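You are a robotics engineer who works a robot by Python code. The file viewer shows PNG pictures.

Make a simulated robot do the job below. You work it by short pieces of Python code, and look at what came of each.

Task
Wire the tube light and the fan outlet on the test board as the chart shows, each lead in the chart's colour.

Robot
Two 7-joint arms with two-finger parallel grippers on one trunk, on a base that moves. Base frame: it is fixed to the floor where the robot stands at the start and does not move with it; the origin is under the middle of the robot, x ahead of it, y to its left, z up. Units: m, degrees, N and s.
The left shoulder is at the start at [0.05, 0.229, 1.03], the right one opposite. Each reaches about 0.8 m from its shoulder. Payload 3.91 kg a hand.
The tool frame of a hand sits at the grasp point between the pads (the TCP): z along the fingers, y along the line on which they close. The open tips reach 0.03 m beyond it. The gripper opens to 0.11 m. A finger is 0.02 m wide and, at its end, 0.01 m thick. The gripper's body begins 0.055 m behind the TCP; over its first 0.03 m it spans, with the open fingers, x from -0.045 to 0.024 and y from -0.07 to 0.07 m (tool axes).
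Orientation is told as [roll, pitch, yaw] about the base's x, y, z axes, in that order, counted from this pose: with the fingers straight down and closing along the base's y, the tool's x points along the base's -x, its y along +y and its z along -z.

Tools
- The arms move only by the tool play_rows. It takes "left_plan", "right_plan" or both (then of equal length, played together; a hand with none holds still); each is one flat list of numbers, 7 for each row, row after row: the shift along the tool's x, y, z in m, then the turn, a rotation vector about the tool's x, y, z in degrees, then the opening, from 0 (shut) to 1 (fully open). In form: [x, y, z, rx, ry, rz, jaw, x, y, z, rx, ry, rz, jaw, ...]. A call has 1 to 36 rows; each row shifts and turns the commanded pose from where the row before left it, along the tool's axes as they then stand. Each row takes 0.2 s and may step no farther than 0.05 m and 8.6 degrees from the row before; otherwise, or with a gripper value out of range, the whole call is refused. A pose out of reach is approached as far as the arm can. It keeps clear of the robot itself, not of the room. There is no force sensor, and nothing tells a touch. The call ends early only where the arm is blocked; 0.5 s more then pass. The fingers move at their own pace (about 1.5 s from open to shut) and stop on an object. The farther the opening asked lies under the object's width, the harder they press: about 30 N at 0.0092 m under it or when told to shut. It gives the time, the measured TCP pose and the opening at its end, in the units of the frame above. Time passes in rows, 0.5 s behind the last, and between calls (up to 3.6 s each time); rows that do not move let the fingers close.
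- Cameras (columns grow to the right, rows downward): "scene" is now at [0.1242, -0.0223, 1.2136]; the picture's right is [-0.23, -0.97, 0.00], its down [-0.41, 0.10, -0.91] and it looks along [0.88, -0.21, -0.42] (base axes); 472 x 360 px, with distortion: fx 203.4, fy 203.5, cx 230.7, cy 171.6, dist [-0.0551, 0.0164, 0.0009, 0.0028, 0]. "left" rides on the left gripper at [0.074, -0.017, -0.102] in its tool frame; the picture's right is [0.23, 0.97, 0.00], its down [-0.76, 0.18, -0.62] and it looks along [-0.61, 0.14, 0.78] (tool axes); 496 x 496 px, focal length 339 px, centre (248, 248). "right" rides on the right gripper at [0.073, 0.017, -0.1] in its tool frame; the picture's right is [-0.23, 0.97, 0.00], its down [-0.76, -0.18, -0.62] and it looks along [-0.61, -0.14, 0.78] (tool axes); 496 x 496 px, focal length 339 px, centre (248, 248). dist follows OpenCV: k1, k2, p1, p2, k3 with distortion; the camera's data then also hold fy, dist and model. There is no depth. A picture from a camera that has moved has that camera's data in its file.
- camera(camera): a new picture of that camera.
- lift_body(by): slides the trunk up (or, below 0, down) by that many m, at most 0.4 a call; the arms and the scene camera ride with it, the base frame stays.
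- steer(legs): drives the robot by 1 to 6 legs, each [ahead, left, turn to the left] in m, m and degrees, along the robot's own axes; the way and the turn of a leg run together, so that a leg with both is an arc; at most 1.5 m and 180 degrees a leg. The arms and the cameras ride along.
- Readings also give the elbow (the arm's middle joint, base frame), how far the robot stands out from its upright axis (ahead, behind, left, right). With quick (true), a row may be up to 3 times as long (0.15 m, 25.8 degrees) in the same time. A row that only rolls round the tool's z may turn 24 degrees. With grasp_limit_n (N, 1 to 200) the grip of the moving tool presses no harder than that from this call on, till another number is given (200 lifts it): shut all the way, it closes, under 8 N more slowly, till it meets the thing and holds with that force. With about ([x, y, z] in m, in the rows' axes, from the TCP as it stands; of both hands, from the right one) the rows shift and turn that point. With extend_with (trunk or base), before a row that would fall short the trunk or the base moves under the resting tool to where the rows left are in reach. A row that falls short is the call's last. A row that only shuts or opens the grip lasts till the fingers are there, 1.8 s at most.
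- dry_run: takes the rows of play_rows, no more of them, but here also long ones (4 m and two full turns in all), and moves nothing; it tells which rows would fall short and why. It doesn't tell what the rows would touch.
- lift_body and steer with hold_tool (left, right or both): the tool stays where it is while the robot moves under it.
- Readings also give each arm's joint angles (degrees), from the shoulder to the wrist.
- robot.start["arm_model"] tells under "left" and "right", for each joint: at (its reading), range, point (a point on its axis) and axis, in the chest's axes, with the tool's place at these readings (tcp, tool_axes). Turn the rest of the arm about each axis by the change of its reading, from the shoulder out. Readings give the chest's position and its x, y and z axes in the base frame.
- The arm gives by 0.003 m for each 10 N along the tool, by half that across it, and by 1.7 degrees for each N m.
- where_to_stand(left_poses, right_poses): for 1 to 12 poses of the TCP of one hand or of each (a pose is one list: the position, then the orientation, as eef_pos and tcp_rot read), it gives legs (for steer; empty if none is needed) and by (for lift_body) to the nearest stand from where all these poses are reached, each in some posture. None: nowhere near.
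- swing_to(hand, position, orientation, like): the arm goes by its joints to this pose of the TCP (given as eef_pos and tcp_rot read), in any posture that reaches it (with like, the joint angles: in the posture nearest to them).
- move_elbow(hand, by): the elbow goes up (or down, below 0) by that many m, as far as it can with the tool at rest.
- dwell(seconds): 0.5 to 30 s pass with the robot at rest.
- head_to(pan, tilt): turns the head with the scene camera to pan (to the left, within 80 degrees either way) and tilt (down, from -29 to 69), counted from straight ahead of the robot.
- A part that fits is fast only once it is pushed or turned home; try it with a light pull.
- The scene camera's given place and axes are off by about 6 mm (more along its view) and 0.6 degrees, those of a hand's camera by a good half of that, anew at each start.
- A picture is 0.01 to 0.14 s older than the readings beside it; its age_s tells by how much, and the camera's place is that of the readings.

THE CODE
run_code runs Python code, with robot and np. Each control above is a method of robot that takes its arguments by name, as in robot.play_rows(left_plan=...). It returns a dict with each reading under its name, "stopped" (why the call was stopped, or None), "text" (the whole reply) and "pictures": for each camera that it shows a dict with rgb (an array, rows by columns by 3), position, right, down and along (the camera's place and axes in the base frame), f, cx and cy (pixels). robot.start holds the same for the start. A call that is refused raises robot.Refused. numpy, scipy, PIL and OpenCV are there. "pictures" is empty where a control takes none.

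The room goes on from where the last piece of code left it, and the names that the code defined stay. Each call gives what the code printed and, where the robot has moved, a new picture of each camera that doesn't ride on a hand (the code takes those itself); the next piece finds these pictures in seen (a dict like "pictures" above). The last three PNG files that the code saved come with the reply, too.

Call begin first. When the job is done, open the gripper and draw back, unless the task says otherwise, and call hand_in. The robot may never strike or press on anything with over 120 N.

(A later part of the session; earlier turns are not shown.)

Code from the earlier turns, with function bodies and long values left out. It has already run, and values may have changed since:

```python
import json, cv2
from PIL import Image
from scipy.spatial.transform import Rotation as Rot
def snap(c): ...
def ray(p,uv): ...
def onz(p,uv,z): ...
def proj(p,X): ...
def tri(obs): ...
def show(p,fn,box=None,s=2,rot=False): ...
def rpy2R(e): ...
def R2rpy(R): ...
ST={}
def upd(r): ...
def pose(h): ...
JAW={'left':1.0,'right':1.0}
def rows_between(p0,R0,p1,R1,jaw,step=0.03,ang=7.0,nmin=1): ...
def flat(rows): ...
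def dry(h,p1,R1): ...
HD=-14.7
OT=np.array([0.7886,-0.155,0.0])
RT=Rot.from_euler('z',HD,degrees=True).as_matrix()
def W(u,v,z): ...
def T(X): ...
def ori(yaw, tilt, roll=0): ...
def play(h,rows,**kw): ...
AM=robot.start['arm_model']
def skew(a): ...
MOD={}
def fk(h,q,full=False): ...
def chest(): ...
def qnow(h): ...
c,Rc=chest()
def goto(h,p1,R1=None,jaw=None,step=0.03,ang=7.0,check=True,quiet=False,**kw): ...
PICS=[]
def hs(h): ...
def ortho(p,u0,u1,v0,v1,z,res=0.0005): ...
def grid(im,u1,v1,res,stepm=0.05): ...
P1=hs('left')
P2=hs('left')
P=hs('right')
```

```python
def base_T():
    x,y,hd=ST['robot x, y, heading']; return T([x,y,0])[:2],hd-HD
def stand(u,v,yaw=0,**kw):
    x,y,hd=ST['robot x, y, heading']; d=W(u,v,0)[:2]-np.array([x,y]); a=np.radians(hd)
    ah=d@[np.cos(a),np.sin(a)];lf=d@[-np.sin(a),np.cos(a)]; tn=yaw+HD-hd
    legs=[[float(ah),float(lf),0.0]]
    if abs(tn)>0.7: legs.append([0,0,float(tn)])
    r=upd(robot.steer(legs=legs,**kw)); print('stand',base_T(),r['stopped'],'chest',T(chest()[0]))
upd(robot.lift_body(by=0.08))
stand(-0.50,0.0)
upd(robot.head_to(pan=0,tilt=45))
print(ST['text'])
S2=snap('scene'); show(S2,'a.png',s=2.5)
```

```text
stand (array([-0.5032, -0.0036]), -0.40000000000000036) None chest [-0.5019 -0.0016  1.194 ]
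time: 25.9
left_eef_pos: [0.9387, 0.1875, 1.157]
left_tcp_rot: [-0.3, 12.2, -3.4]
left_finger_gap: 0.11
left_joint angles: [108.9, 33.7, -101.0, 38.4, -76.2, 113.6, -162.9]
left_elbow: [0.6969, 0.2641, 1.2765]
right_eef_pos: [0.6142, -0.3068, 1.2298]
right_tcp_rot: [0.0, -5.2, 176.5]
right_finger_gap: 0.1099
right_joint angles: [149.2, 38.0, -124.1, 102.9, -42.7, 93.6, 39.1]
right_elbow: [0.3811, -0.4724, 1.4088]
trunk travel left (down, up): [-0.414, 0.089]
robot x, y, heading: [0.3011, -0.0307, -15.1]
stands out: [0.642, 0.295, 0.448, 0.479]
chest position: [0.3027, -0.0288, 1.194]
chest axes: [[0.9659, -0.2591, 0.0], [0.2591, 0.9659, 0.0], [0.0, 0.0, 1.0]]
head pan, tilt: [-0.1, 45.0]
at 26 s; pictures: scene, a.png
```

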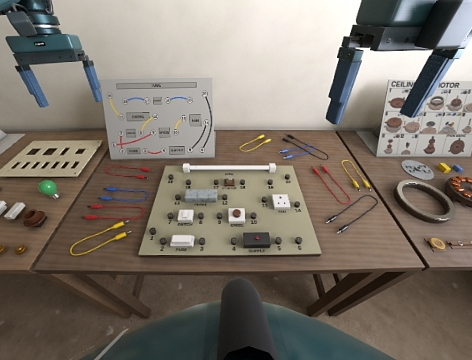

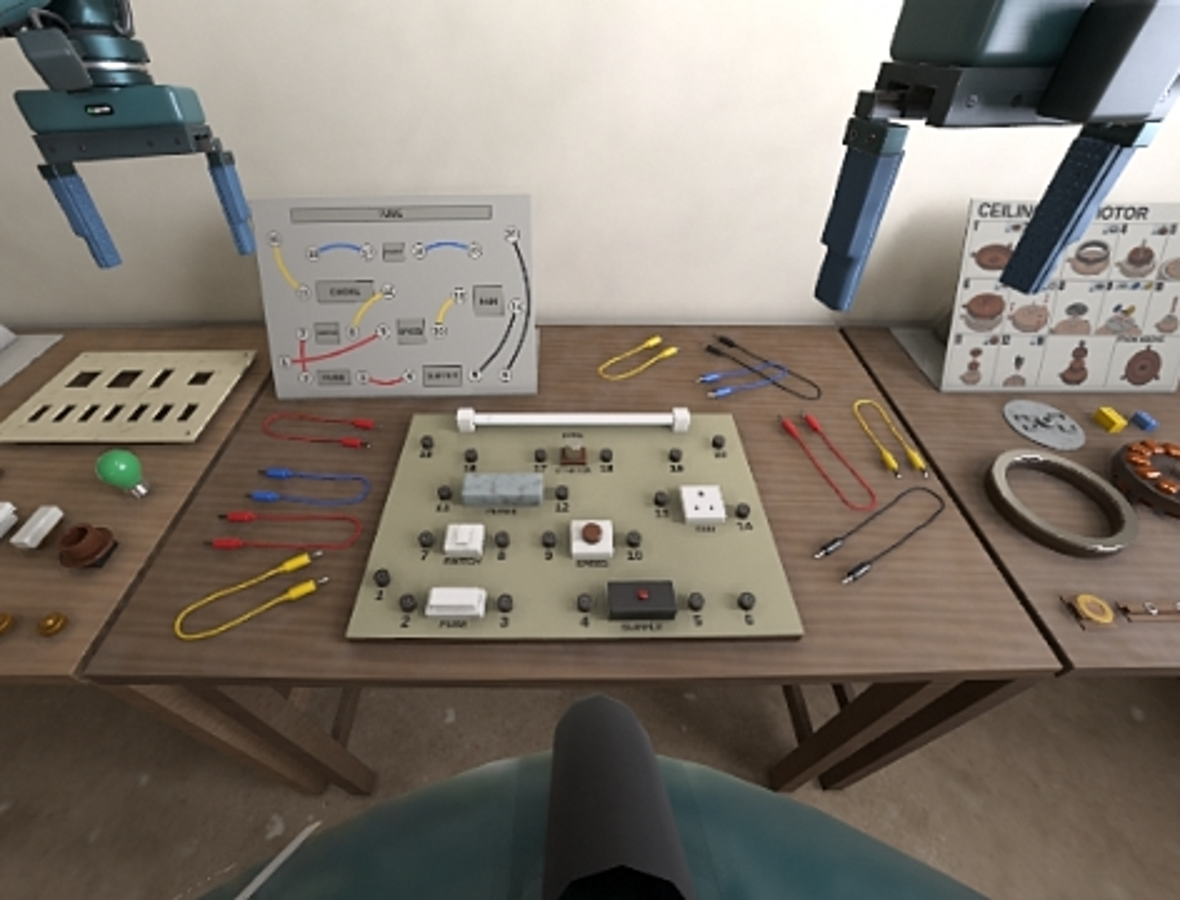

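```python
CAL={'left':[],'right':[]}
def survey(h,lst):
    for (u,v,z,yw,tl) in lst:
        try:
            goto(h,W(u,v,z),ori(yw,tl),quiet=True)
            upd(robot.dwell(seconds=0.5))
            p=hs(h); CAL[h].append(p); print(p['id'],T(p['tp']),ST[h+'_joint angles'])
        except RuntimeError as e: print((u,v,z,yw,tl),str(e)[:150])
def sheet(ps,fn,cols=3,box=(0,0,496,310),s=1.0):
    ims=[]
    for p in ps:
        im=Image.fromarray(p['rgb']).crop(box).rotate(180); im=np.array(im.resize((int(im.width*s),int(im.height*s)),Image.BICUBIC))
        cv2.putText(im,str(p.get('id','')),(5,20),0,0.7,(255,0,255),2); ims.append(im)
    while len(ims)%cols: ims.append(np.zeros_like(ims[0]))
    Image.fromarray(np.vstack([np.hstack(ims[i:i+cols]) for i in range(0,len(ims),cols)])).save(fn)
survey('left',[(0.05,0.33,1.03,0,-10),(0.05,0.12,0.98,-10,-10),(0.05,-0.05,0.98,-10,-10),(-0.1,-0.05,0.98,-13,-5),(-0.1,0.12,0.98,-10,-5),(-0.12,0.1,0.96,-10,20),
 (-0.05,0.05,0.98,45,0),(-0.05,-0.02,0.98,90,-5),(0.08,0.02,0.98,130,-5),(0.05,0.1,0.98,180,-10),(0.0,0.15,0.98,240,0),(-0.05,0.2,0.97,270,15)])
sheet(CAL['left'],'a.png')
```

```text
3 [0.0504 0.3298 1.0315] [97.9, 40.9, -100.4, 61.1, -78.8, 97.7, -159.8]
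4 [0.0508 0.1184 0.977 ] [91.0, 17.2, -99.3, 59.5, -79.3, 91.4, -147.9]
5 [ 0.0505 -0.0502  0.9829] [88.6, -16.0, -97.4, 23.6, -78.8, 94.7, -150.5]
6 [-0.1006 -0.0497  0.9794] [95.5, 5.9, -100.4, 89.1, -79.6, 82.5, -111.4]
7 [-0.1016  0.1188  0.9802] [97.6, 36.6, -103.6, 110.2, -83.0, 81.2, -117.5]
8 [-0.1192  0.1031  0.9599] [96.0, 38.9, -108.4, 129.5, -115.9, 73.4, -93.7]
9 [-0.0505  0.0498  0.9782] [93.1, 23.0, -98.2, 95.8, -88.1, 82.9, -62.5]
10 [-0.0513 -0.0189  0.9783] [91.3, 14.1, -96.0, 89.4, -87.6, 79.3, -14.6]
11 [0.0786 0.0173 0.9823] [90.4, 6.9, -95.5, 55.7, -86.3, 81.0, -0.9]
12 [0.0524 0.1007 0.9763] [94.0, 24.8, -101.3, 82.0, -93.9, 75.7, 58.8]
13 [-0.0006  0.1505  0.9819] [94.0, 34.6, -99.4, 90.5, -86.9, 83.1, 115.7]
14 [-0.0506  0.2007  0.9716] [90.9, 54.7, -98.0, 104.7, -81.1, 71.2, 137.9]
at 53 s; pictures: scene, a.png
```

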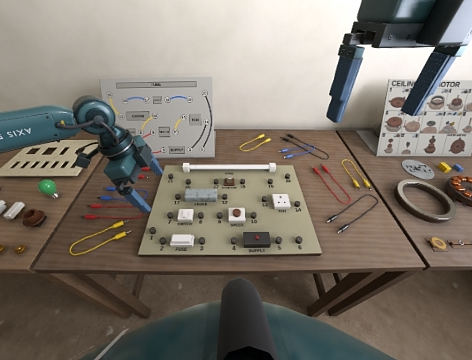

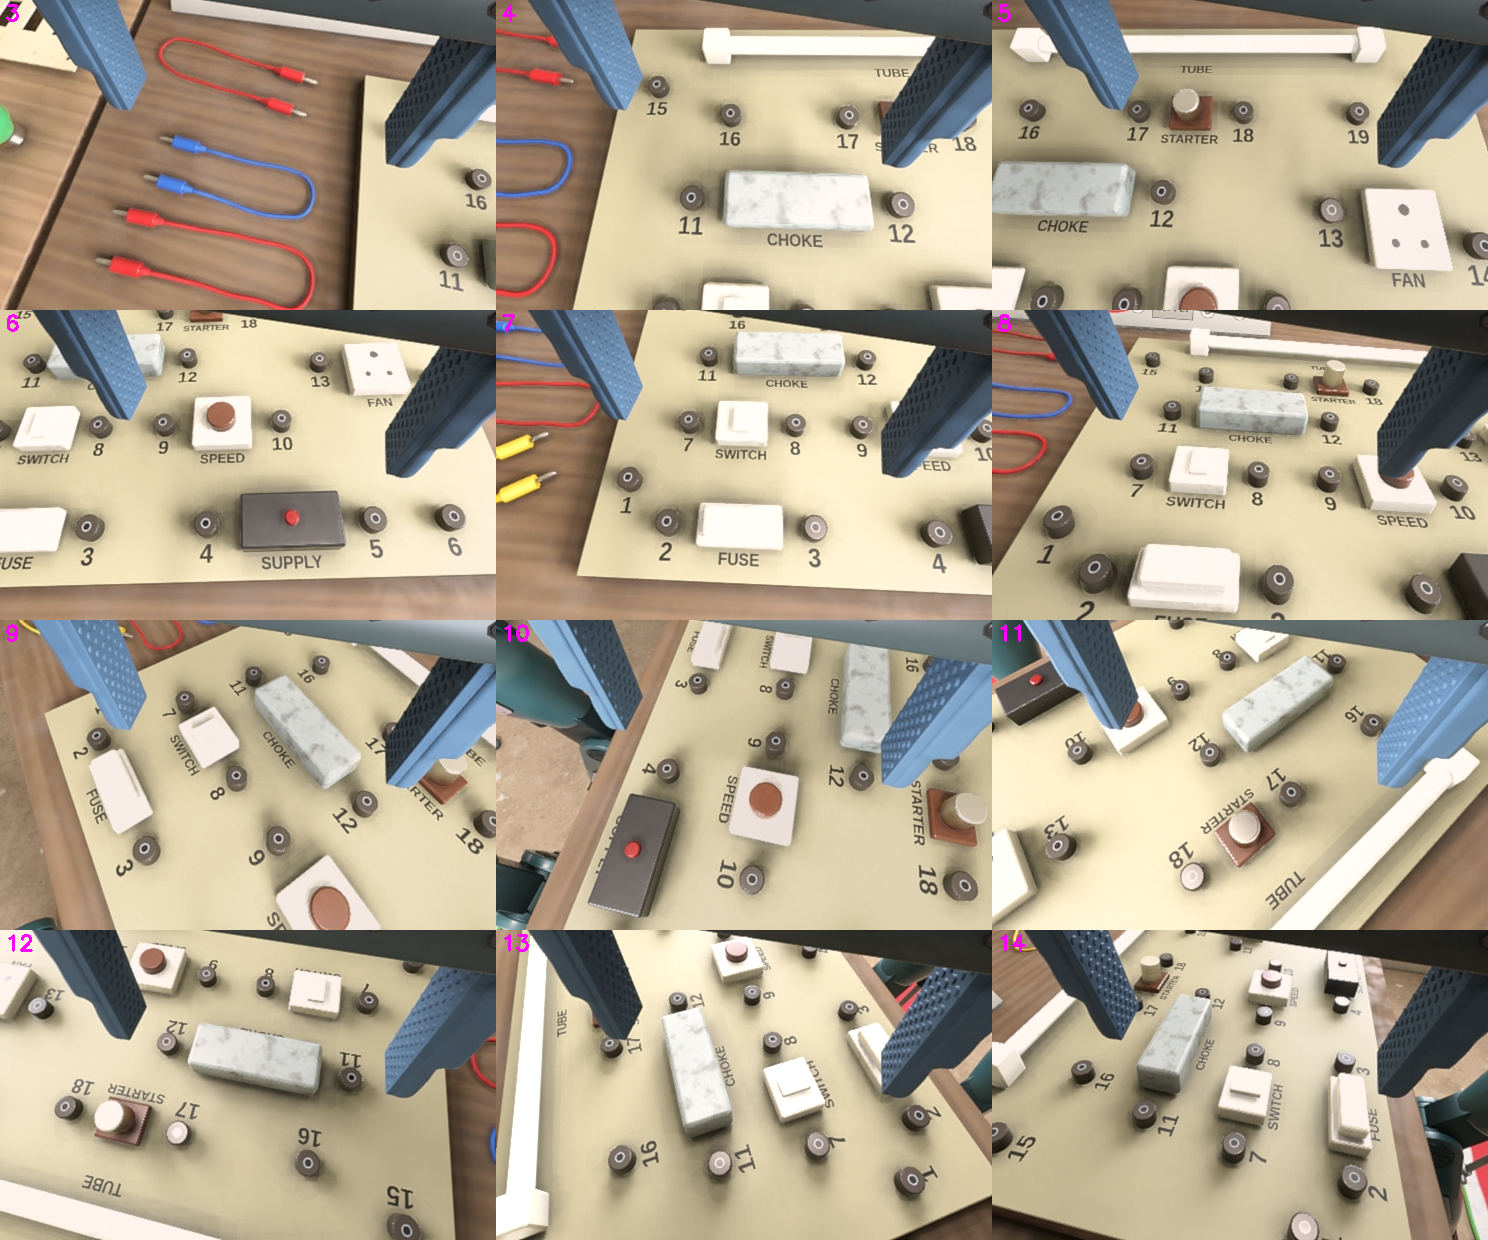

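```python
goto('left',W(-0.1,0.35,1.08),ori(250,10))
survey('right',[(0.0,-0.1,0.99,-180,-5),(0.0,-0.15,0.98,-250,10),(0.05,0.0,0.98,-170,-10),(0.05,-0.1,0.98,-120,-10),(-0.05,-0.03,0.98,-70,0),(-0.1,-0.1,0.98,0,-5),(-0.1,0.05,0.98,0,-5),
 (0.05,-0.12,0.98,10,-10),(-0.1,-0.12,0.96,10,20),(-0.03,-0.36,1.03,10,-10),(0.10,-0.36,1.03,10,-8),(0.16,-0.2,1.03,10,3)])
sheet(CAL['right'],'a.png')
```

```text
left T [-0.1005  0.3506  1.0775] err [-0.3  0.7 -2.5] rot 0.49 gap 0.11 q [103.0, 74.9, -91.9, 105.9, -74.1, 96.8, 103.3]
15 [ 0.002  -0.0972  0.9913] [114.8, 18.3, -127.9, 90.2, -68.5, 60.4, 59.1]
16 [-0.0015 -0.1504  0.9791] [111.1, 29.8, -126.9, 88.0, -59.1, 61.6, 112.9]
17 [ 0.05   -0.0033  0.9794] [103.7, 4.7, -117.5, 70.0, -75.1, 64.7, 51.0]
18 [ 0.0512 -0.0977  0.9798] [100.8, 23.4, -112.4, 77.8, -73.9, 64.8, -10.0]
19 [-0.0509 -0.0291  0.9813] [104.1, 15.1, -111.2, 92.4, -76.8, 72.5, -37.7]
20 [-0.0987 -0.1015  0.9781] [100.9, 30.7, -108.2, 107.0, -79.3, 77.0, -107.7]
21 [-0.1005  0.0494  0.9808] [99.4, 4.0, -104.8, 88.3, -75.0, 77.4, -99.7]
22 [ 0.0491 -0.1191  0.9787] [94.5, 15.7, -104.7, 60.0, -74.2, 89.1, -147.8]
23 [-0.0997 -0.1188  0.9606] [101.5, 39.0, -113.5, 126.2, -113.2, 67.6, -97.0]
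24 [-0.0288 -0.3608  1.0336] [109.4, 54.9, -113.4, 85.5, -75.4, 93.4, -162.8]
(0.1, -0.36, 1.03, 10, -8) dry run: right hand would fall short: row 4, 5 (row 4: joint 7 at its end (1 is at the shoulder); short by 0.021 m and 0.0 degrees; another posture of
(0.16, -0.2, 1.03, 10, 3) dry run: right hand would fall short: row 9 (row 9: joint 7 at its end (1 is at the shoulder); short by 0.006 m and 0.0 degrees; another posture of th
at 81 s; pictures: scene, a.png
```

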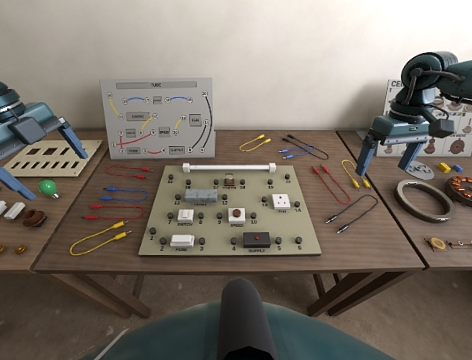

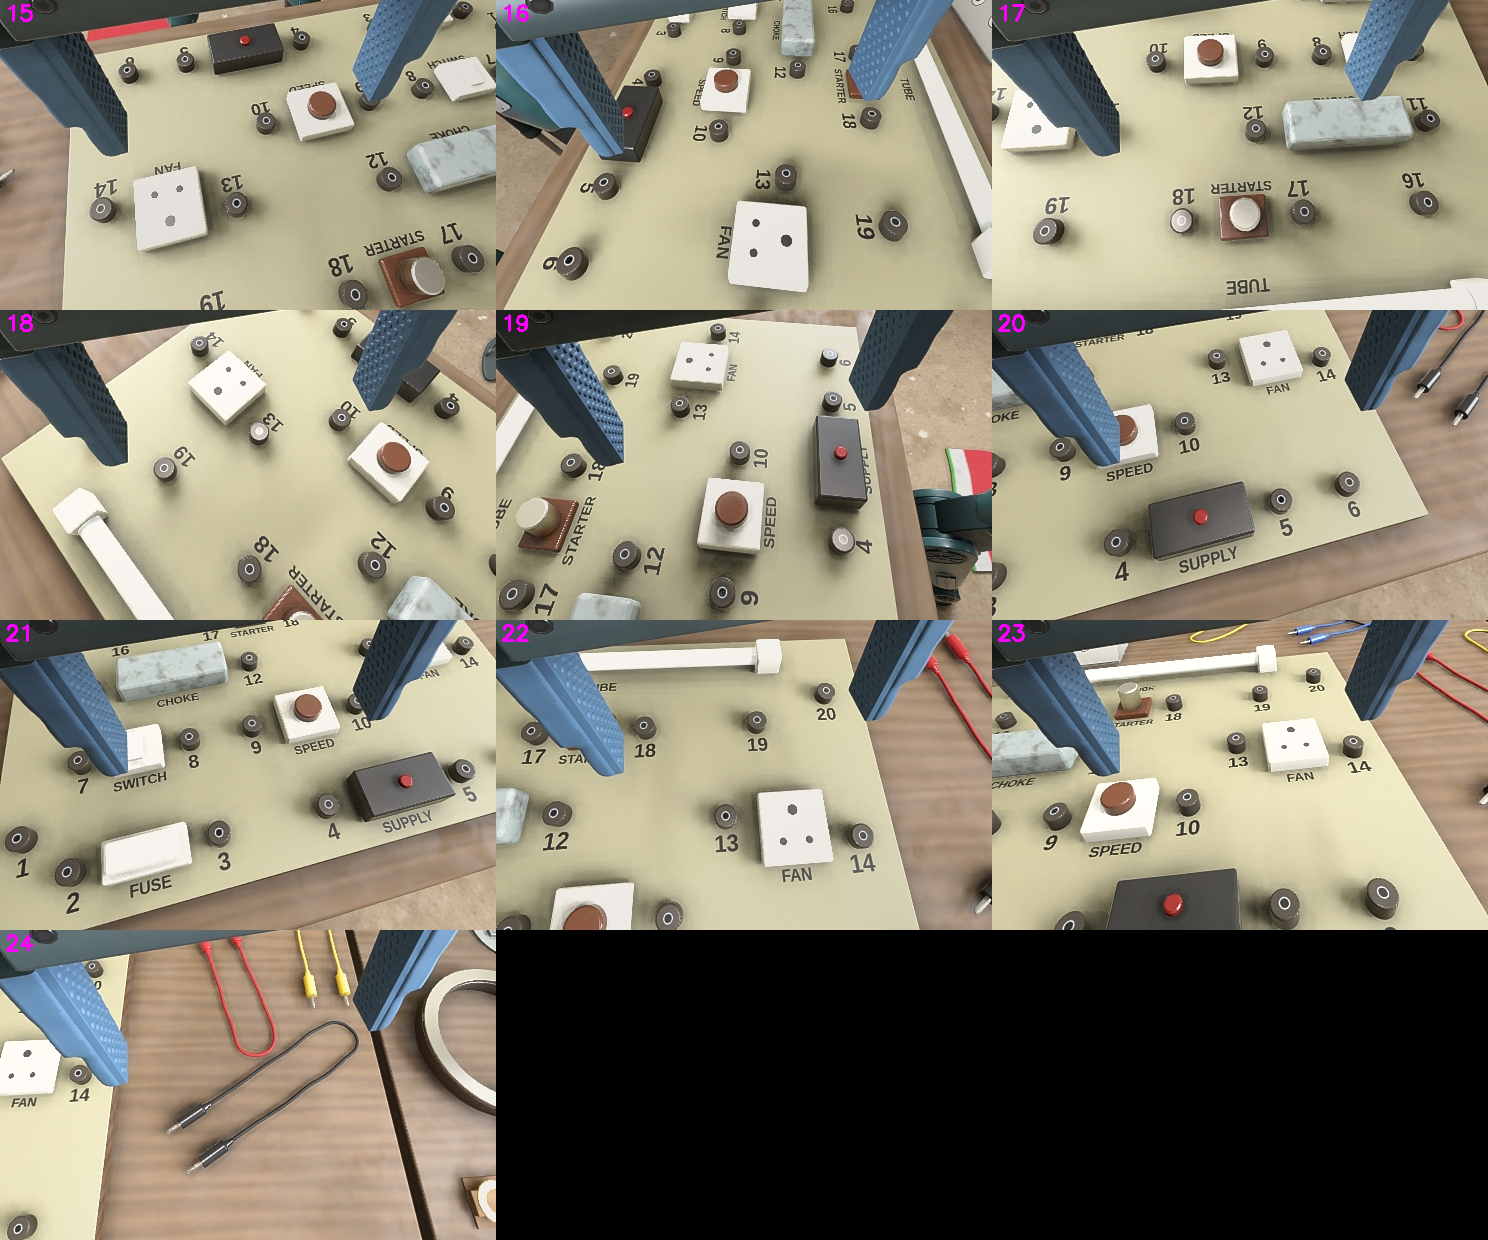

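```python
s2={1:(381,576),2:(408,601),3:(505,601),4:(585,601),5:(696,600),6:(746,599),7:(425,537),8:(502,537),9:(549,537),10:(634,537),11:(444,491),12:(562,491),13:(661,497),14:(743,509),15:(426,440),16:(471,454),17:(540,454),18:(607,454),19:(675,454),20:(719,440)}
SK={k:onz(S2,np.array(v)/2.5,0.832) for k,v in s2.items()}
def patch(p,X,half=0.02,res=0.00025):
    t=T(X); return ortho(p,t[0]-half-res/2,t[0]+half,t[1]-half-res/2,t[1]+half,t[2],res)
p=PICS[7]
ims=[patch(PICS[i],SK[k],res=0.0002) for i,k in [(7,1),(7,2),(7,3),(7,8),(6,5),(22,13),(22,19),(17,12),(15,14),(8,2)]]
Image.fromarray(np.vstack([np.hstack(ims[:5]),np.hstack(ims[5:])])).save('a.png')
```

```text
at 81 s; pictures: a.png
```

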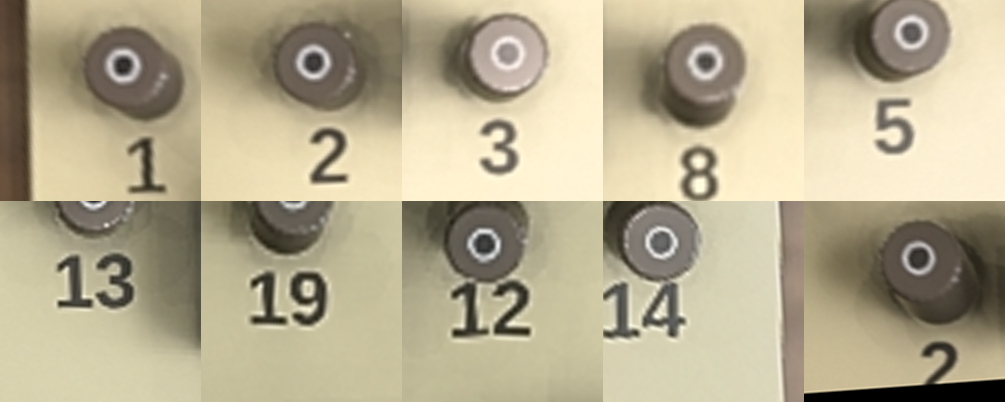

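```python
from scipy.optimize import least_squares
RES=0.0002
def ringT(res=RES):
    n=int(0.0055/res);y,x=np.mgrid[-n:n+1,-n:n+1];r=np.hypot(x,y)*res
    t=np.exp(-((r-0.0029)/0.0007)**2)-0.25*(r<0.002)
    return t.astype(np.float32)
RT_=ringT()
def find_ring(p,X,half=0.012):
    t=T(X);res=RES;u1=t[0]+half;v1=t[1]+half
    uv=proj(p,X)[0]
    if not(8<uv[0]<488 and 8<uv[1]<320): return None
    im=ortho(p,t[0]-half,u1,t[1]-half,v1,t[2],res).astype(np.float32).mean(2)
    m=cv2.matchTemplate(im,RT_,cv2.TM_CCOEFF_NORMED); 
    i,j=np.unravel_index(np.argmax(m),m.shape); sc=m[i,j]
    if not(0<i<m.shape[0]-1 and 0<j<m.shape[1]-1): return None
    di=0.5*(m[i-1,j]-m[i+1,j])/(m[i-1,j]-2*sc+m[i+1,j]);dj=0.5*(m[i,j-1]-m[i,j+1])/(m[i,j-1]-2*sc+m[i,j+1])
    n=RT_.shape[0]//2
    Xn=W(u1-(i+di+n)*res,v1-(j+dj+n)*res,t[2])
    return proj(p,Xn)[0],sc,Xn
OBS=[]
for h in CAL:
    for p in CAL[h]:
        for k in SK:
            f=find_ring(p,SK[k]+RT@[0.008,0,0],0.028)
            if f and f[1]>0.68: OBS.append((p,k,f[0],f[1]))
print(len(OBS))
for k in SK:
    o=[(p,uv) for p,kk,uv,s in OBS if kk==k]
    if len(o)>1:
        X,e=tri(o); print(k,T(X),np.round(e*1e3,1))
```

```text
177
1 [-0.0971  0.2136  0.8288] [1.6 2.5 3.7]
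2 [-0.1257  0.1774  0.8286] [1.4 1.5 2.9 4.7 4.4 2.8 6.4]
3 [-0.1226  0.0731  0.8285] [3.3 2.7 1.8 2.4 4.1 5.1 5.3 4.7 4.3]
4 [-0.1198 -0.0128  0.8317] [4.2 3.4 2.2 4.  3.8 4.4 3.6 4.6 3.4]
5 [-0.1206 -0.1312  0.8361] [ 1.6  4.9  8.1  3.5  4.7  5.1 21. ]
6 [-0.1161 -0.1817  0.837 ] [5.9 3.1 4.3 1.4 2.2 0.9]
7 [-0.0455  0.1749  0.828 ] [1.9 2.5 3.1 5.7 4.  4.1 5.5]
8 [-0.0436  0.0853  0.8289] [3.7 2.7 2.7 3.3 4.6 4.5 5.2 4.  4.5 4.6 3.4 1.1 3.7]
9 [-0.0415  0.0289  0.8297] [3.4 2.5 1.3 1.5 3.7 5.1 6.8 6.1 3.7 2.7 5.8 5.1 4.9 1.4 4.8]
10 [-0.0399 -0.0699  0.8329] [4.6 2.4 3.9 6.  4.6 3.2 4.3 3.5 2.  3.4 2.6]
11 [0.0245 0.166  0.8278] [3.3 2.5 2.7 1.5 2.6 3.1 5.5 6.1 4.1 3.7 2.7]
12 [0.027  0.0155 0.8292] [2.1 1.2 2.7 1.2 1.5 2.8 4.9 5.9 6.3 4.8 4.6 5.7 3.9 2.8 5.9 5.2 1.5 7.7]
13 [ 0.0177 -0.11    0.8323] [ 0.9  1.5 26.6  8.4  8.4  5.9  5.7  0.2  2.5  8.   2.8]
14 [-0.0018 -0.2097  0.833 ] [ 7.6  2.1  3.3  4.5 27.7 10.4  4.9  9.5]
15 [0.1133 0.2095 0.8291] [4.2 4.2]
16 [0.0894 0.143  0.8286] [3.6 3.3 2.2 4.  5.1 5.4 3.4 3.7 2.2 3.9]
17 [0.0907 0.0461 0.8289] [1.6 0.4 1.5 6.7 4.8 6.3 3.3 5.8 7.2]
18 [ 0.0872 -0.0451  0.8371] [25.5  2.3  4.7  6.3 13.8  3.1  2.6  2.2  1.5  7.9  2. ]
19 [ 0.0914 -0.1355  0.8357] [1.3 2.  5.6 2.8 2.6 5.6 2.3]
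20 [ 0.1277 -0.2036  0.8255] [1.1 2.2 2.1]
at 81 s; pictures: none, as the robot has not moved
```

```python
def camR(p): 
    M=np.stack([p['right'],p['down'],p['along']],1);U,_,Vt=np.linalg.svd(M);return U@Vt
MNT0={}
for h in CAL:
    ts=np.array([p['tR'].T@(p['position']-p['tp']) for p in CAL[h]]);Rs=Rot.from_matrix([p['tR'].T@camR(p) for p in CAL[h]])
    MNT0[h]=(ts.mean(0),Rs.mean().as_matrix()); print(h,ts.mean(0),ts.std(0),np.degrees((Rs*Rs.mean().inv()).as_rotvec()).std(0))
keys=sorted(SK)
def corr(p,x):
    q=dict(p);R=camR(p)
    q['position']=p['position']+R@x[:3];R2=R@Rot.from_rotvec(x[3:6]).as_matrix()
    q['right'],q['down'],q['along']=R2.T; q['f']=p['f']*(1+x[6]); return q
def resid(x,OBS):
    S=x[14:].reshape(-1,3);cache={};r=[]
    for p,k,uv,s in OBS:
        if p['id'] not in cache: cache[p['id']]=corr(p,x[:7] if p['name']=='left' else x[7:14])
        r.append(proj(cache[p['id']],S[k-1])[0]-uv)
    return np.concatenate(r)
x0=np.concatenate([np.zeros(14),np.concatenate([tri([(p,uv) for p,kk,uv,s in OBS if kk==k])[0] for k in keys])])
sol=least_squares(resid,x0,args=(OBS,),loss='soft_l1',x_scale=0.001)
r_=resid(sol.x,OBS).reshape(-1,2)
print(sol.x[:14].reshape(2,7)); print(np.median(np.linalg.norm(r_,axis=1)))
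for pid in sorted({o[0]['id'] for o in OBS}):
    m=[i for i,o in enumerate(OBS) if o[0]['id']==pid]; print(pid,len(m),np.round(np.median(r_[m],0),2),np.round(r_[m].std(0),2))
print(np.round(np.array([T(s) for s in sol.x[14:].reshape(-1,3)]),4))
```

```text
left [ 0.0739 -0.0165 -0.1013] [0.0009 0.0014 0.0009] [0.1273 0.0924 0.048 ]
right [ 0.073   0.0174 -0.1011] [0.0008 0.001  0.0005] [0.1131 0.0396 0.0622]
[[ 0.0018  0.0012 -0.0041 -0.0011  0.006   0.0045  0.013 ]
 [-0.0001 -0.0009 -0.0109  0.0047  0.0044  0.0001  0.0048]]
0.8637685288657763
3 2 [ 0.08 -0.92] [0.07 0.01]
4 6 [0.9 0.4] [13.42 12.  ]
5 6 [-1.89  0.42] [0.15 0.19]
6 10 [ 0.44 -0.27] [0.29 0.27]
7 9 [-0.46  0.31] [0.15 0.42]
8 13 [-0.22 -1.44] [9.03 3.97]
9 8 [-0.11  0.83] [0.25 0.35]
10 7 [0.9  0.42] [0.13 0.15]
11 8 [-0.06 -0.56] [0.12 0.29]
12 9 [ 0.78 -0.64] [0.26 0.46]
13 10 [-0.67  0.01] [0.39 0.18]
14 7 [0.25 0.56] [0.15 0.22]
15 11 [ 0.35 -1.  ] [0.25 0.29]
16 12 [0.14 0.07] [0.27 0.24]
17 8 [-0.81  1.63] [0.44 0.46]
18 8 [ 0.15 -1.5 ] [0.24 0.46]
19 10 [-1.11  0.49] [0.44 0.28]
20 7 [ 0.53 -0.69] [0.28 0.37]
21 9 [0.21 0.91] [16.17  7.9 ]
22 7 [ 0.24 -0.82] [0.27 0.32]
23 8 [-0.06  0.43] [0.37 0.49]
24 2 [0.16 0.07] [0.3  0.28]
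[[-0.0957  0.2157  0.83  ]
 [-0.1257  0.1801  0.8291]
 [-0.1235  0.0747  0.8287]
 [-0.1218 -0.0104  0.8294]
 [-0.12   -0.1308  0.83  ]
 [-0.119  -0.1859  0.829 ]
 [-0.0454  0.1765  0.8294]
 [-0.0435  0.0863  0.8291]
 [-0.0424  0.0311  0.8292]
 [-0.0404 -0.0691  0.8297]
 [ 0.0251  0.1677  0.829 ]
 [ 0.0277  0.0174  0.8293]
 [ 0.0199 -0.1081  0.8293]
 [ 0.0013 -0.2089  0.8293]
 [ 0.1137  0.2096  0.8307]
 [ 0.0905  0.1441  0.829 ]
 [ 0.0924  0.0488  0.8298]
 [ 0.0937 -0.0416  0.8299]
 [ 0.0961 -0.1368  0.8291]
 [ 0.1222 -0.2018  0.8286]]
at 81 s; pictures: none, as the robot has not moved
```

```python
good=np.linalg.norm(r_,axis=1)<4
SK={k:sol.x[14:].reshape(-1,3)[k-1] for k in keys}
OBS=[]
for h in CAL:
    for p in CAL[h]:
        q=corr(p,sol.x[:7] if h=='left' else sol.x[7:14])
        for k in SK:
            f=find_ring(q,SK[k],0.010)
            if f and f[1]>0.66 and np.linalg.norm(f[2]-SK[k])<0.003: OBS.append((p,k,f[0],f[1]))
print(len(OBS))
pids=[i for i in sorted({o[0]['id'] for o in OBS})]
byp={i:[o for o in OBS if o[0]['id']==i] for i in pids}
def mkcam(p,pos,R,f=None):
    q=dict(p);q['position']=pos;q['right'],q['down'],q['along']=R.T
    if f: q['f']=f
    return q
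def resid2(x):
    S=x[14:74].reshape(-1,3);r=[]
    for n,i in enumerate(pids):
        p=PICS[i];h=p['name'];m=x[:7] if h=='left' else x[7:14];d=x[74+6*n:80+6*n]
        tp=p['tp']+d[:3];tR=Rot.from_rotvec(d[3:]).as_matrix()@p['tR']
        gp=tp+tR@MNT0[h][0];gR=tR@MNT0[h][1]
        q=mkcam(p,gp+gR@m[:3],gR@Rot.from_rotvec(m[3:6]).as_matrix(),338.9*(1+m[6]))
        r.append(((proj(q,S[[o[1]-1 for o in byp[i]]])-np.array([o[2] for o in byp[i]]))/0.15).ravel())
        r+= [d[:3]/0.0006,d[3:]/0.002,(gp-p['position'])/0.0006,Rot.from_matrix(gR@camR(p).T).as_rotvec()/0.002]
    r.append((S[:,2]-S[:,2].mean())/0.0001); r.append(x[[6,13]]/0.01)
    return np.concatenate(r)
x1=np.concatenate([sol.x,np.zeros(6*len(pids))])
sol2=least_squares(resid2,x1,loss='soft_l1',f_scale=2,x_scale=0.001)
x=sol2.x; print(x[:14].reshape(2,7), sol2.cost)
C=np.linalg.inv(sol2.jac.T@sol2.jac); print(np.sqrt(np.diag(C))[:17])
D=x[74:].reshape(-1,6); print(np.round(D*1e3,1))
SK={k:x[14:74].reshape(-1,3)[k-1] for k in keys}
for k in SK: print(k,T(SK[k]))
```

```text
183
[[ 0.0023  0.0017 -0.0016 -0.0009  0.0032  0.0053  0.0021]
 [ 0.0005 -0.0004 -0.0102  0.0046  0.0021 -0.0004  0.0011]] 96.73693206728987
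[0.0002 0.0005 0.0007 0.0007 0.0008 0.0008 0.0011 0.0002 0.0005 0.0007 0.0007 0.0008 0.0008 0.0009 0.0002 0.0003 0.0007]
[[ 0.5  0.4 -0.2  0.3  1.1 -0.1]
 [ 1.4  0.7 -0.2 -1.   3.5 -0.1]
 [-0.4 -0.4 -0.3  0.7  0.3 -0.7]
 [ 0.7  0.8  0.2 -2.8  0.8  2.4]
 [ 0.1  0.8 -0.9  0.2 -0.8 -1.4]
 [-0.9  0.2 -1.1  0.4 -0.4 -0.5]
 [ 0.4  0.6  0.   0.7 -0.2  0.5]
 [ 0.2 -0.5  0.5 -0.8 -0.1  0.5]
 [ 1.2  0.4 -0.2  0.4 -0.4 -0.5]
 [-1.   1.1  1.7  0.8  0.9  0.8]
 [-0.1  1.1  1.  -2.7 -1.7 -0.4]
 [ 0.1  0.1 -0.9 -1.6 -0.9  0.7]
 [-0.4 -0.1 -0.8 -0.3 -0.2  2.5]
 [ 0.4  0.4 -0.9  0.4  1.  -0.3]
 [ 0.4  0.8  0.9  0.5  0.7 -1.3]
 [-0.7 -0.2 -0.  -1.1 -1.5 -0.4]
 [ 0.2  0.8  0.7 -1.5  2.6 -0.1]
 [-0.6 -0.  -0.4 -1.   1.7 -0.3]
 [ 0.2  0.7  0.5 -1.4 -0.1  0.5]
 [-0.   0.9 -0.2  1.9  0.5 -1.1]
 [ 0.3 -0.2  0.2 -0.8  0.3  0.4]
 [ 0.2 -0.3  0.2  1.4  0.1 -0.5]]
1 [-0.0957  0.2148  0.8304]
2 [-0.1251  0.1793  0.8304]
3 [-0.1233  0.0742  0.8304]
4 [-0.1218 -0.0107  0.8304]
5 [-0.1198 -0.1308  0.8304]
6 [-0.1188 -0.1858  0.8304]
7 [-0.045   0.1756  0.8304]
8 [-0.0435  0.0856  0.8304]
9 [-0.0425  0.0306  0.8304]
10 [-0.0408 -0.0694  0.8304]
11 [0.0252 0.1668 0.8304]
12 [0.0277 0.0168 0.8304]
13 [ 0.0199 -0.1084  0.8304]
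14 [ 0.0016 -0.2088  0.8304]
15 [0.1144 0.2083 0.8304]
16 [0.0906 0.1429 0.8304]
17 [0.0922 0.0479 0.8304]
18 [ 0.0938 -0.0421  0.8303]
19 [ 0.0955 -0.1371  0.8304]
20 [ 0.1215 -0.2018  0.8304]
at 81 s; pictures: none, as the robot has not moved
```

```python
MNT={}
for h,m in (('left',x[:7]),('right',x[7:14])):
    MNT[h]=(MNT0[h][0]+MNT0[h][1]@m[:3],MNT0[h][1]@Rot.from_rotvec(m[3:6]).as_matrix(),338.9*(1+m[6])); print(h,MNT[h])
def setpose(q,tp,tR):
    h=q['name'];q['tp']=tp;q['tR']=tR
    q['position']=tp+tR@MNT[h][0];q['right'],q['down'],q['along']=(tR@MNT[h][1]).T;q['f']=MNT[h][2];return q
def fix(p):
    h=p['name'];q=dict(p)
    R2=camR(p)@MNT0[h][1].T;tR=Rot.from_matrix([p['tR'],R2]).mean().as_matrix()
    tp=0.5*(p['tp']+p['position']-tR@MNT0[h][0])
    q['tp_read']=p['tp'];q['tR_read']=p['tR']
    return setpose(q,tp,tR)
def look(h): return fix(hs(h))
goto('right',W(0.0,-0.36,1.03),ori(-30,-5))
goto('right',W(0.17,-0.33,1.03),ori(-40,-5)); A1=look('right')
goto('right',W(0.22,-0.2,1.03),ori(-50,0)); A2=look('right')
goto('right',W(0.22,-0.2,1.03),ori(-130,0))
goto('right',W(0.22,-0.27,1.03),ori(-260,-5)); A3=look('right')
sheet([A1,A2,A3],'a.png',cols=2,s=1.4)
```

```text
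left (array([ 0.0741, -0.0142, -0.1036]), array([[ 0.226 , -0.7617, -0.6072],
       [ 0.9741,  0.1727,  0.1459],
       [-0.0063, -0.6245,  0.781 ]]), np.float64(339.6241482556966))
right (array([ 0.0794,  0.0194, -0.1088]), array([[-0.2259, -0.7643, -0.604 ],
       [ 0.9742, -0.1782, -0.1388],
       [-0.0015, -0.6197,  0.7848]]), np.float64(339.25686858169416))
right T [-0.0003 -0.3611  1.0265] err [-0.5 -1.  -3.5] rot 0.22 gap 0.1099 q [109.2, 53.9, -115.2, 81.5, -73.3, 85.5, -126.3]
Traceback (most recent call last):
  File "code19", line 16, in <module>
    goto('right',W(0.17,-0.33,1.03),ori(-40,-5)); A1=look('right')
    ~~~~^^^^^^^^^^^^^^^^^^^^^^^^^^^^^^^^^^^^^^^^
  File "code10", line 9, in goto
    if not t.startswith('every row'): raise RuntimeError('dry run: '+t)
                                      ^^^^^^^^^^^^^^^^^^^^^^^^^^^^^^^^^
RuntimeError: dry run: right hand would fall short: row 5, 6 (row 5: the arm is stretched; short by 0.005 m and 0.0 degrees; no clear posture reaches the last pose from here; it does with the base 0.1 m ahead and 0.0 to the left; it does with the tool turned by [-5.0, -30.0, -2.0] degrees about the base axes; with extend_with the robot looks for a place from which the rows are in reach)
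at 83 s; pictures: scene
```

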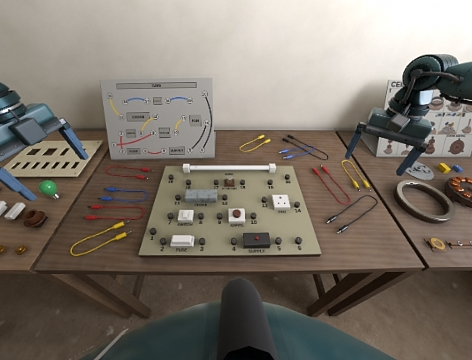

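```python
goto('right',W(0.09,-0.33,1.03),ori(-20,0)); A1=look('right')
goto('right',W(0.16,-0.2,1.0),ori(-15,14)); A2=look('right')
sheet([A1,A2],'a.png',cols=2,s=1.5)
ims=[grid(ortho(p,-0.2,0.5,-0.55,0.0,0.806,0.0007),0.5,0.0,0.0007) for p in (A1,A2)]
Image.fromarray(np.hstack(ims)).save('b.png')
ims=[grid(ortho(fix(p),-0.25,0.3,0.15,0.6,0.806,0.0007),0.3,0.6,0.0007) for p in (P1,PICS[3])]
Image.fromarray(np.hstack(ims)).save('c.png')
```

```text
right T [ 0.0887 -0.3279  1.0309] err [-0.7  2.3  0.9] rot 0.24 gap 0.1099 q [103.0, 37.0, -111.2, 58.5, -74.1, 84.1, -141.7]
right T [ 0.1636 -0.2012  1.002 ] err [ 3.2 -2.   2. ] rot 0.33 gap 0.1099 q [98.0, 17.1, -112.6, 47.6, -80.7, 70.4, -135.2]
at 86 s; pictures: scene, a.png, b.png, c.png
```

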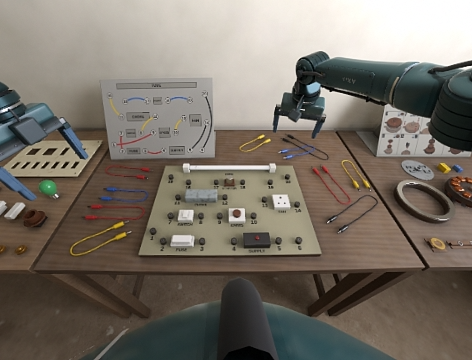

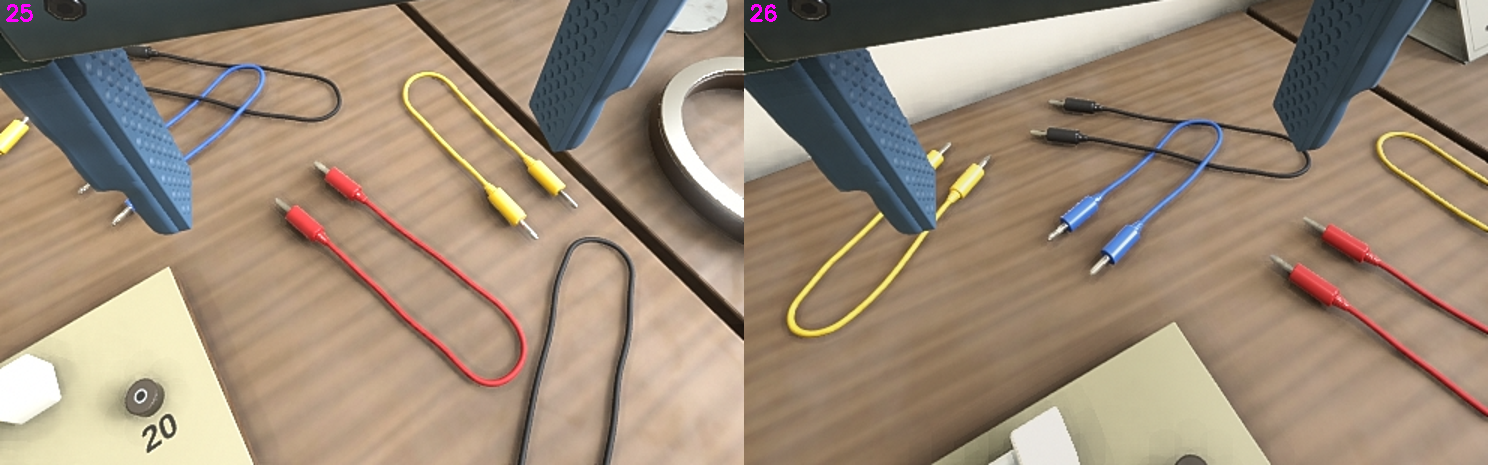

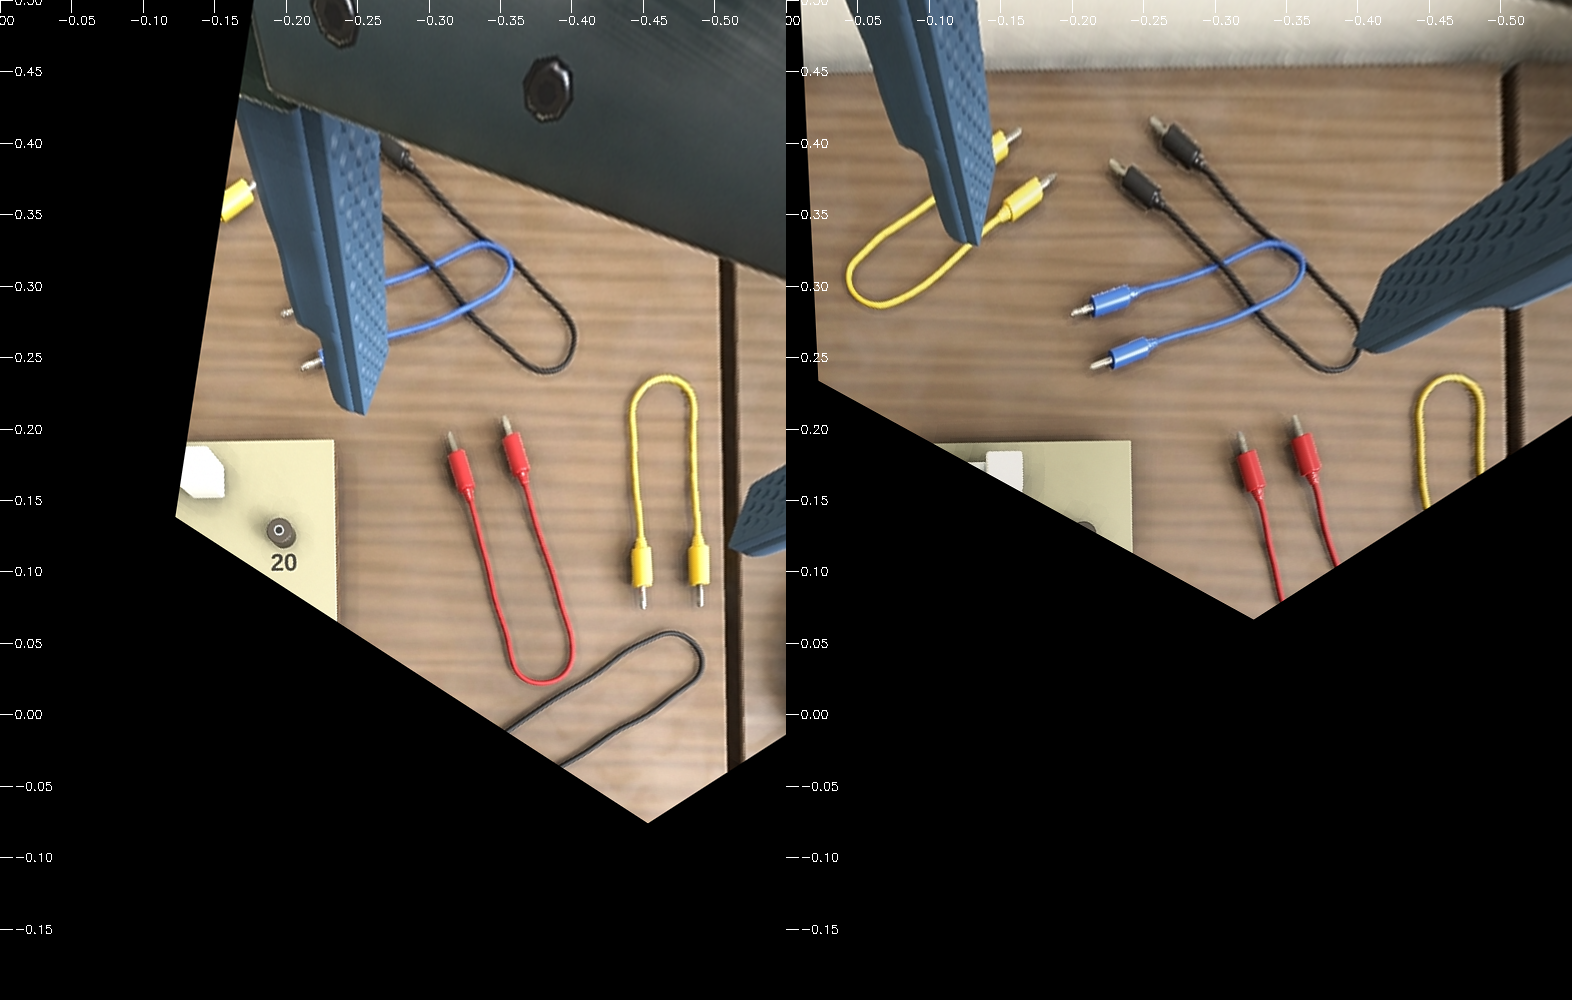

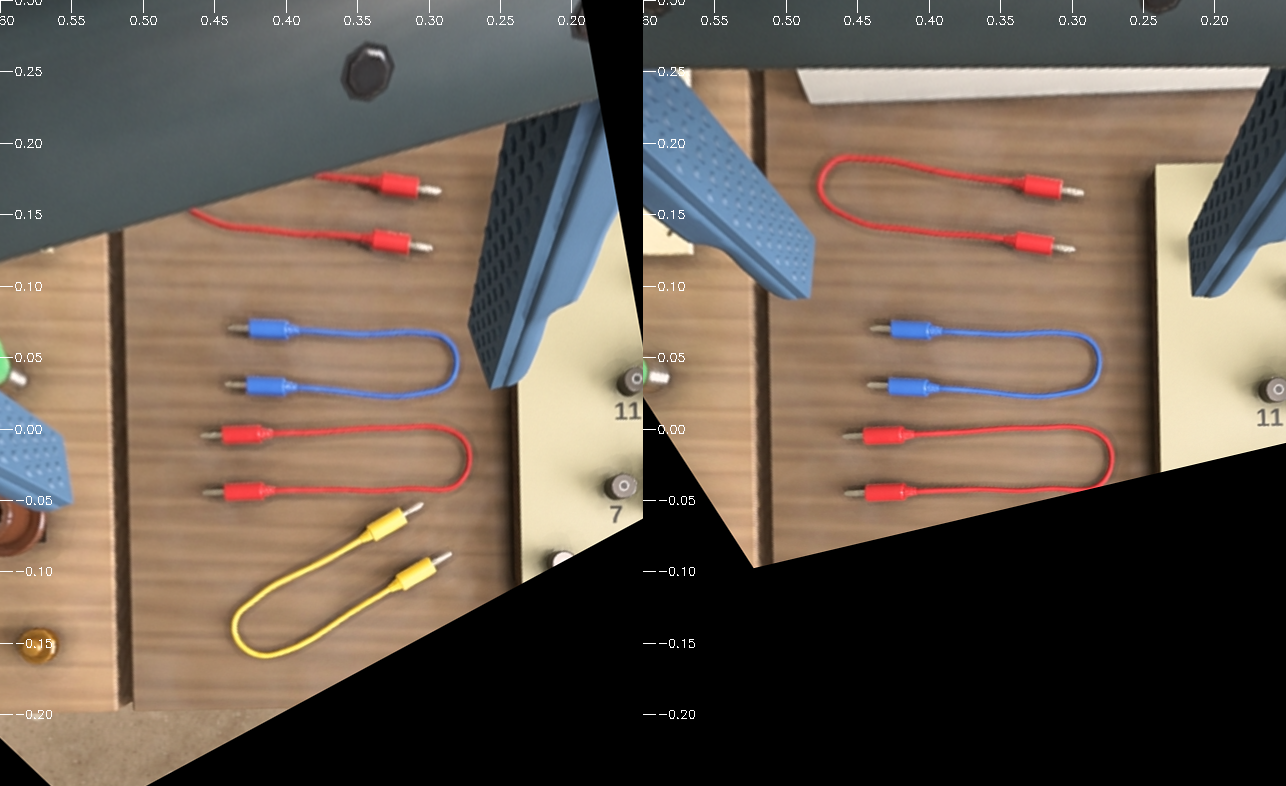

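```python
def crop(p,cu,cv_,half,s,rot=True,ticks=10):
    # zoomed crop, centre (cu,cv_) in array-index coordinates; labels give array-index coordinates
    hu,hv=(half,half) if np.isscalar(half) else half
    sg=-1 if rot else 1
    xs=cu+sg*(np.arange(int(2*hu*s))/s-hu);ys=cv_+sg*(np.arange(int(2*hv*s))/s-hv)
    X,Y=np.meshgrid(xs,ys)
    im=cv2.remap(p['rgb'],X.astype(np.float32),Y.astype(np.float32),cv2.INTER_CUBIC)
    f=lambda uv:(np.array([hu,hv])+sg*(np.asarray(uv)-[cu,cv_]))*s
    if ticks:
        for a in range(-100,700,ticks):
            x_,y_=f([a,a]);x_=int(round(x_));y_=int(round(y_))
            if 0<=x_<im.shape[1]: cv2.line(im,(x_,0),(x_,7),(255,0,255),1);cv2.putText(im,str(a),(x_-12,19),0,0.38,(255,0,255),1)
            if 0<=y_<im.shape[0]: cv2.line(im,(0,y_),(7,y_),(255,0,255),1);cv2.putText(im,str(a),(9,y_+4),0,0.38,(255,0,255),1)
    return im,f
def toolcam(h):
    return setpose({'name':h,'cx':248.,'cy':248.},np.zeros(3),np.eye(3))
def ony(c,uv,y):
    o,d=ray(c,uv);return o+d*(y-o[1])/d[1]
ims=[]
for h,p in (('left',PICS[7]),('right',PICS[22])):
    c=toolcam(h);row=[]
    for y in (0.055,-0.055):
        pts=proj(c,np.array([[0.01,y,0.03],[-0.01,y,0.03],[-0.01,y,0.0],[0.01,y,0.0]]))
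        im,f=crop(p,*pts.mean(0),50,4.5,ticks=20)
        for a in pts: cv2.circle(im,tuple(np.round(f(a)).astype(int)),3,(255,0,0),1)
        row.append(im)
    ims.append(np.hstack(row))
Image.fromarray(np.vstack(ims)).save('a.png')
# table height by matching two views of the wood and leads
def zmatch(pa,pb,box,zs):
    out=[]
    for z in zs:
        a=ortho(pa,*box,z,0.0005).astype(np.float32);b=ortho(pb,*box,z,0.0005).astype(np.float32)
        a=cv2.GaussianBlur(a,(0,0),1)-cv2.GaussianBlur(a,(0,0),6);b=cv2.GaussianBlur(b,(0,0),1)-cv2.GaussianBlur(b,(0,0),6)
        out.append((a*b).sum()/np.sqrt((a*a).sum()*(b*b).sum()))
    i=int(np.argmax(out));return round(zs[i],4),round(float(out[i]),2)
zs=np.arange(0.78,0.87,0.0005)
print('red plugs R',zmatch(A1,A2,(0.15,0.21,-0.38,-0.30),zs))
print('plugs L',zmatch(fix(P1),fix(PICS[3]),(-0.02,0.08,0.39,0.46),zs))
print('yellow plugs',zmatch(fix(P1),fix(PICS[7]),(-0.11,-0.05,0.28,0.325),zs))
print('board text',zmatch(fix(PICS[6]),fix(PICS[20]),(-0.155,-0.14,-0.1,-0.04),zs))
print('choke top',zmatch(fix(PICS[4]),fix(PICS[12]),(0.015,0.038,0.055,0.13),zs))
```

```text
red plugs R (np.float64(0.813), 0.8)
plugs L (np.float64(0.809), 0.91)
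yellow plugs (np.float64(0.806), 0.68)
board text (np.float64(0.8195), 0.8)
choke top (np.float64(0.842), 0.89)
at 86 s; pictures: a.png
```

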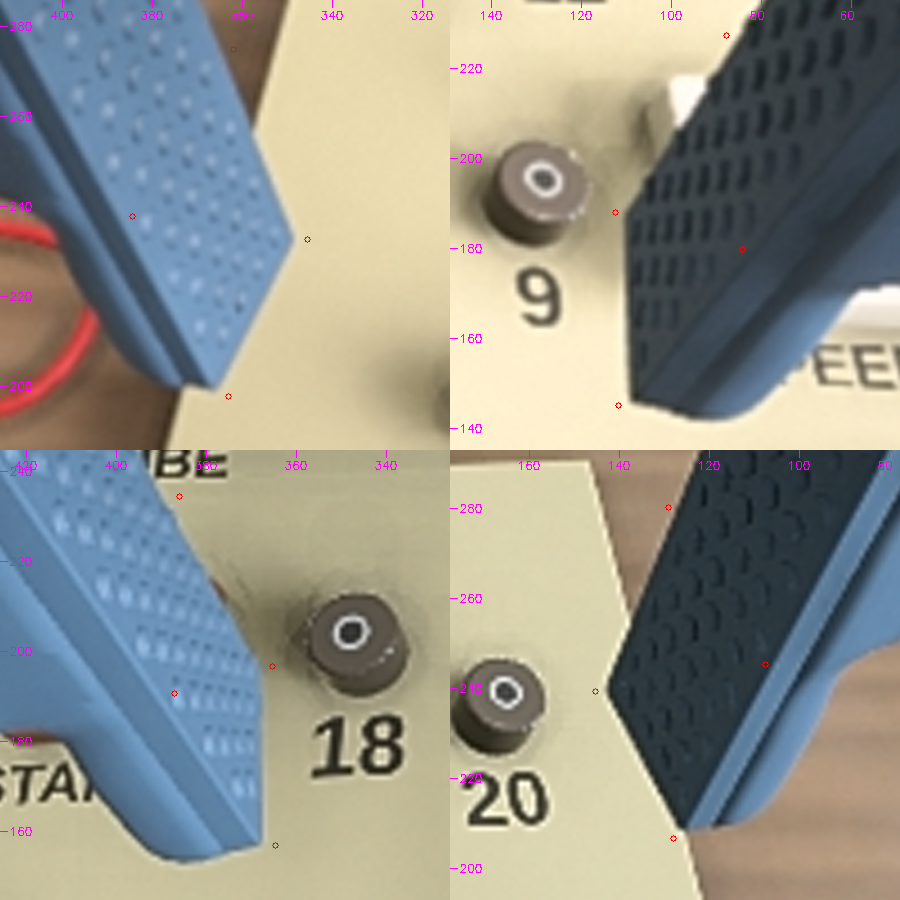

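```python
for h,pts in (('left',[((367,199.5),1),((349,233),1),((109,146.5),-1),((110.5,188),-1)]),('right',[((368,157),1),((368,197),1),((126,209),-1),((143,240),-1)])):
    for uv,s in pts: print(h,s,ony(toolcam(h),uv,0.055*s),ony(toolcam(h),uv,0.056*s))
print('table wood L',zmatch(fix(PICS[0]),fix(PICS[7]),(-0.19,-0.17,0.0,0.25),zs))
print('table wood R',zmatch(A1,A2,(0.2,0.235,-0.42,-0.28),zs))
print('board text',zmatch(fix(PICS[4]),fix(PICS[12]),(0.06,0.08,0.12,0.16),zs),zmatch(fix(PICS[22]),fix(PICS[15]),(-0.04,-0.02,-0.19,-0.13),zs))
print('starter',zmatch(fix(PICS[5]),fix(PICS[17]),(0.08,0.106,-0.01,0.016),zs),'knob',zmatch(fix(PICS[6]),fix(PICS[10]),(-0.055,-0.028,-0.033,-0.005),zs))
```

```text
left 1 [0.0115 0.055  0.0262] [0.0105 0.056  0.028 ]
left 1 [-0.0077  0.055   0.0268] [-0.0089  0.056   0.0286]
left -1 [ 0.0108 -0.055   0.0265] [ 0.0093 -0.056   0.0297]
left -1 [-0.0084 -0.055   0.0272] [-0.0104 -0.056   0.0304]
right 1 [0.0122 0.055  0.0246] [0.0103 0.056  0.0284]
right 1 [-0.0076  0.055   0.0255] [-0.0101  0.056   0.0293]
right -1 [ 0.0104 -0.055   0.0272] [ 0.0095 -0.056   0.0291]
right -1 [-0.0086 -0.055   0.0277] [-0.0098 -0.056   0.0295]
table wood L (np.float64(0.804), 0.07)
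table wood R (np.float64(0.8135), 0.74)
board text (np.float64(0.8165), 0.9) (np.float64(0.823), 0.52)
starter (np.float64(0.849), 0.47) knob (np.float64(0.8395), 0.74)
at 86 s; pictures: none, as the robot has not moved
```

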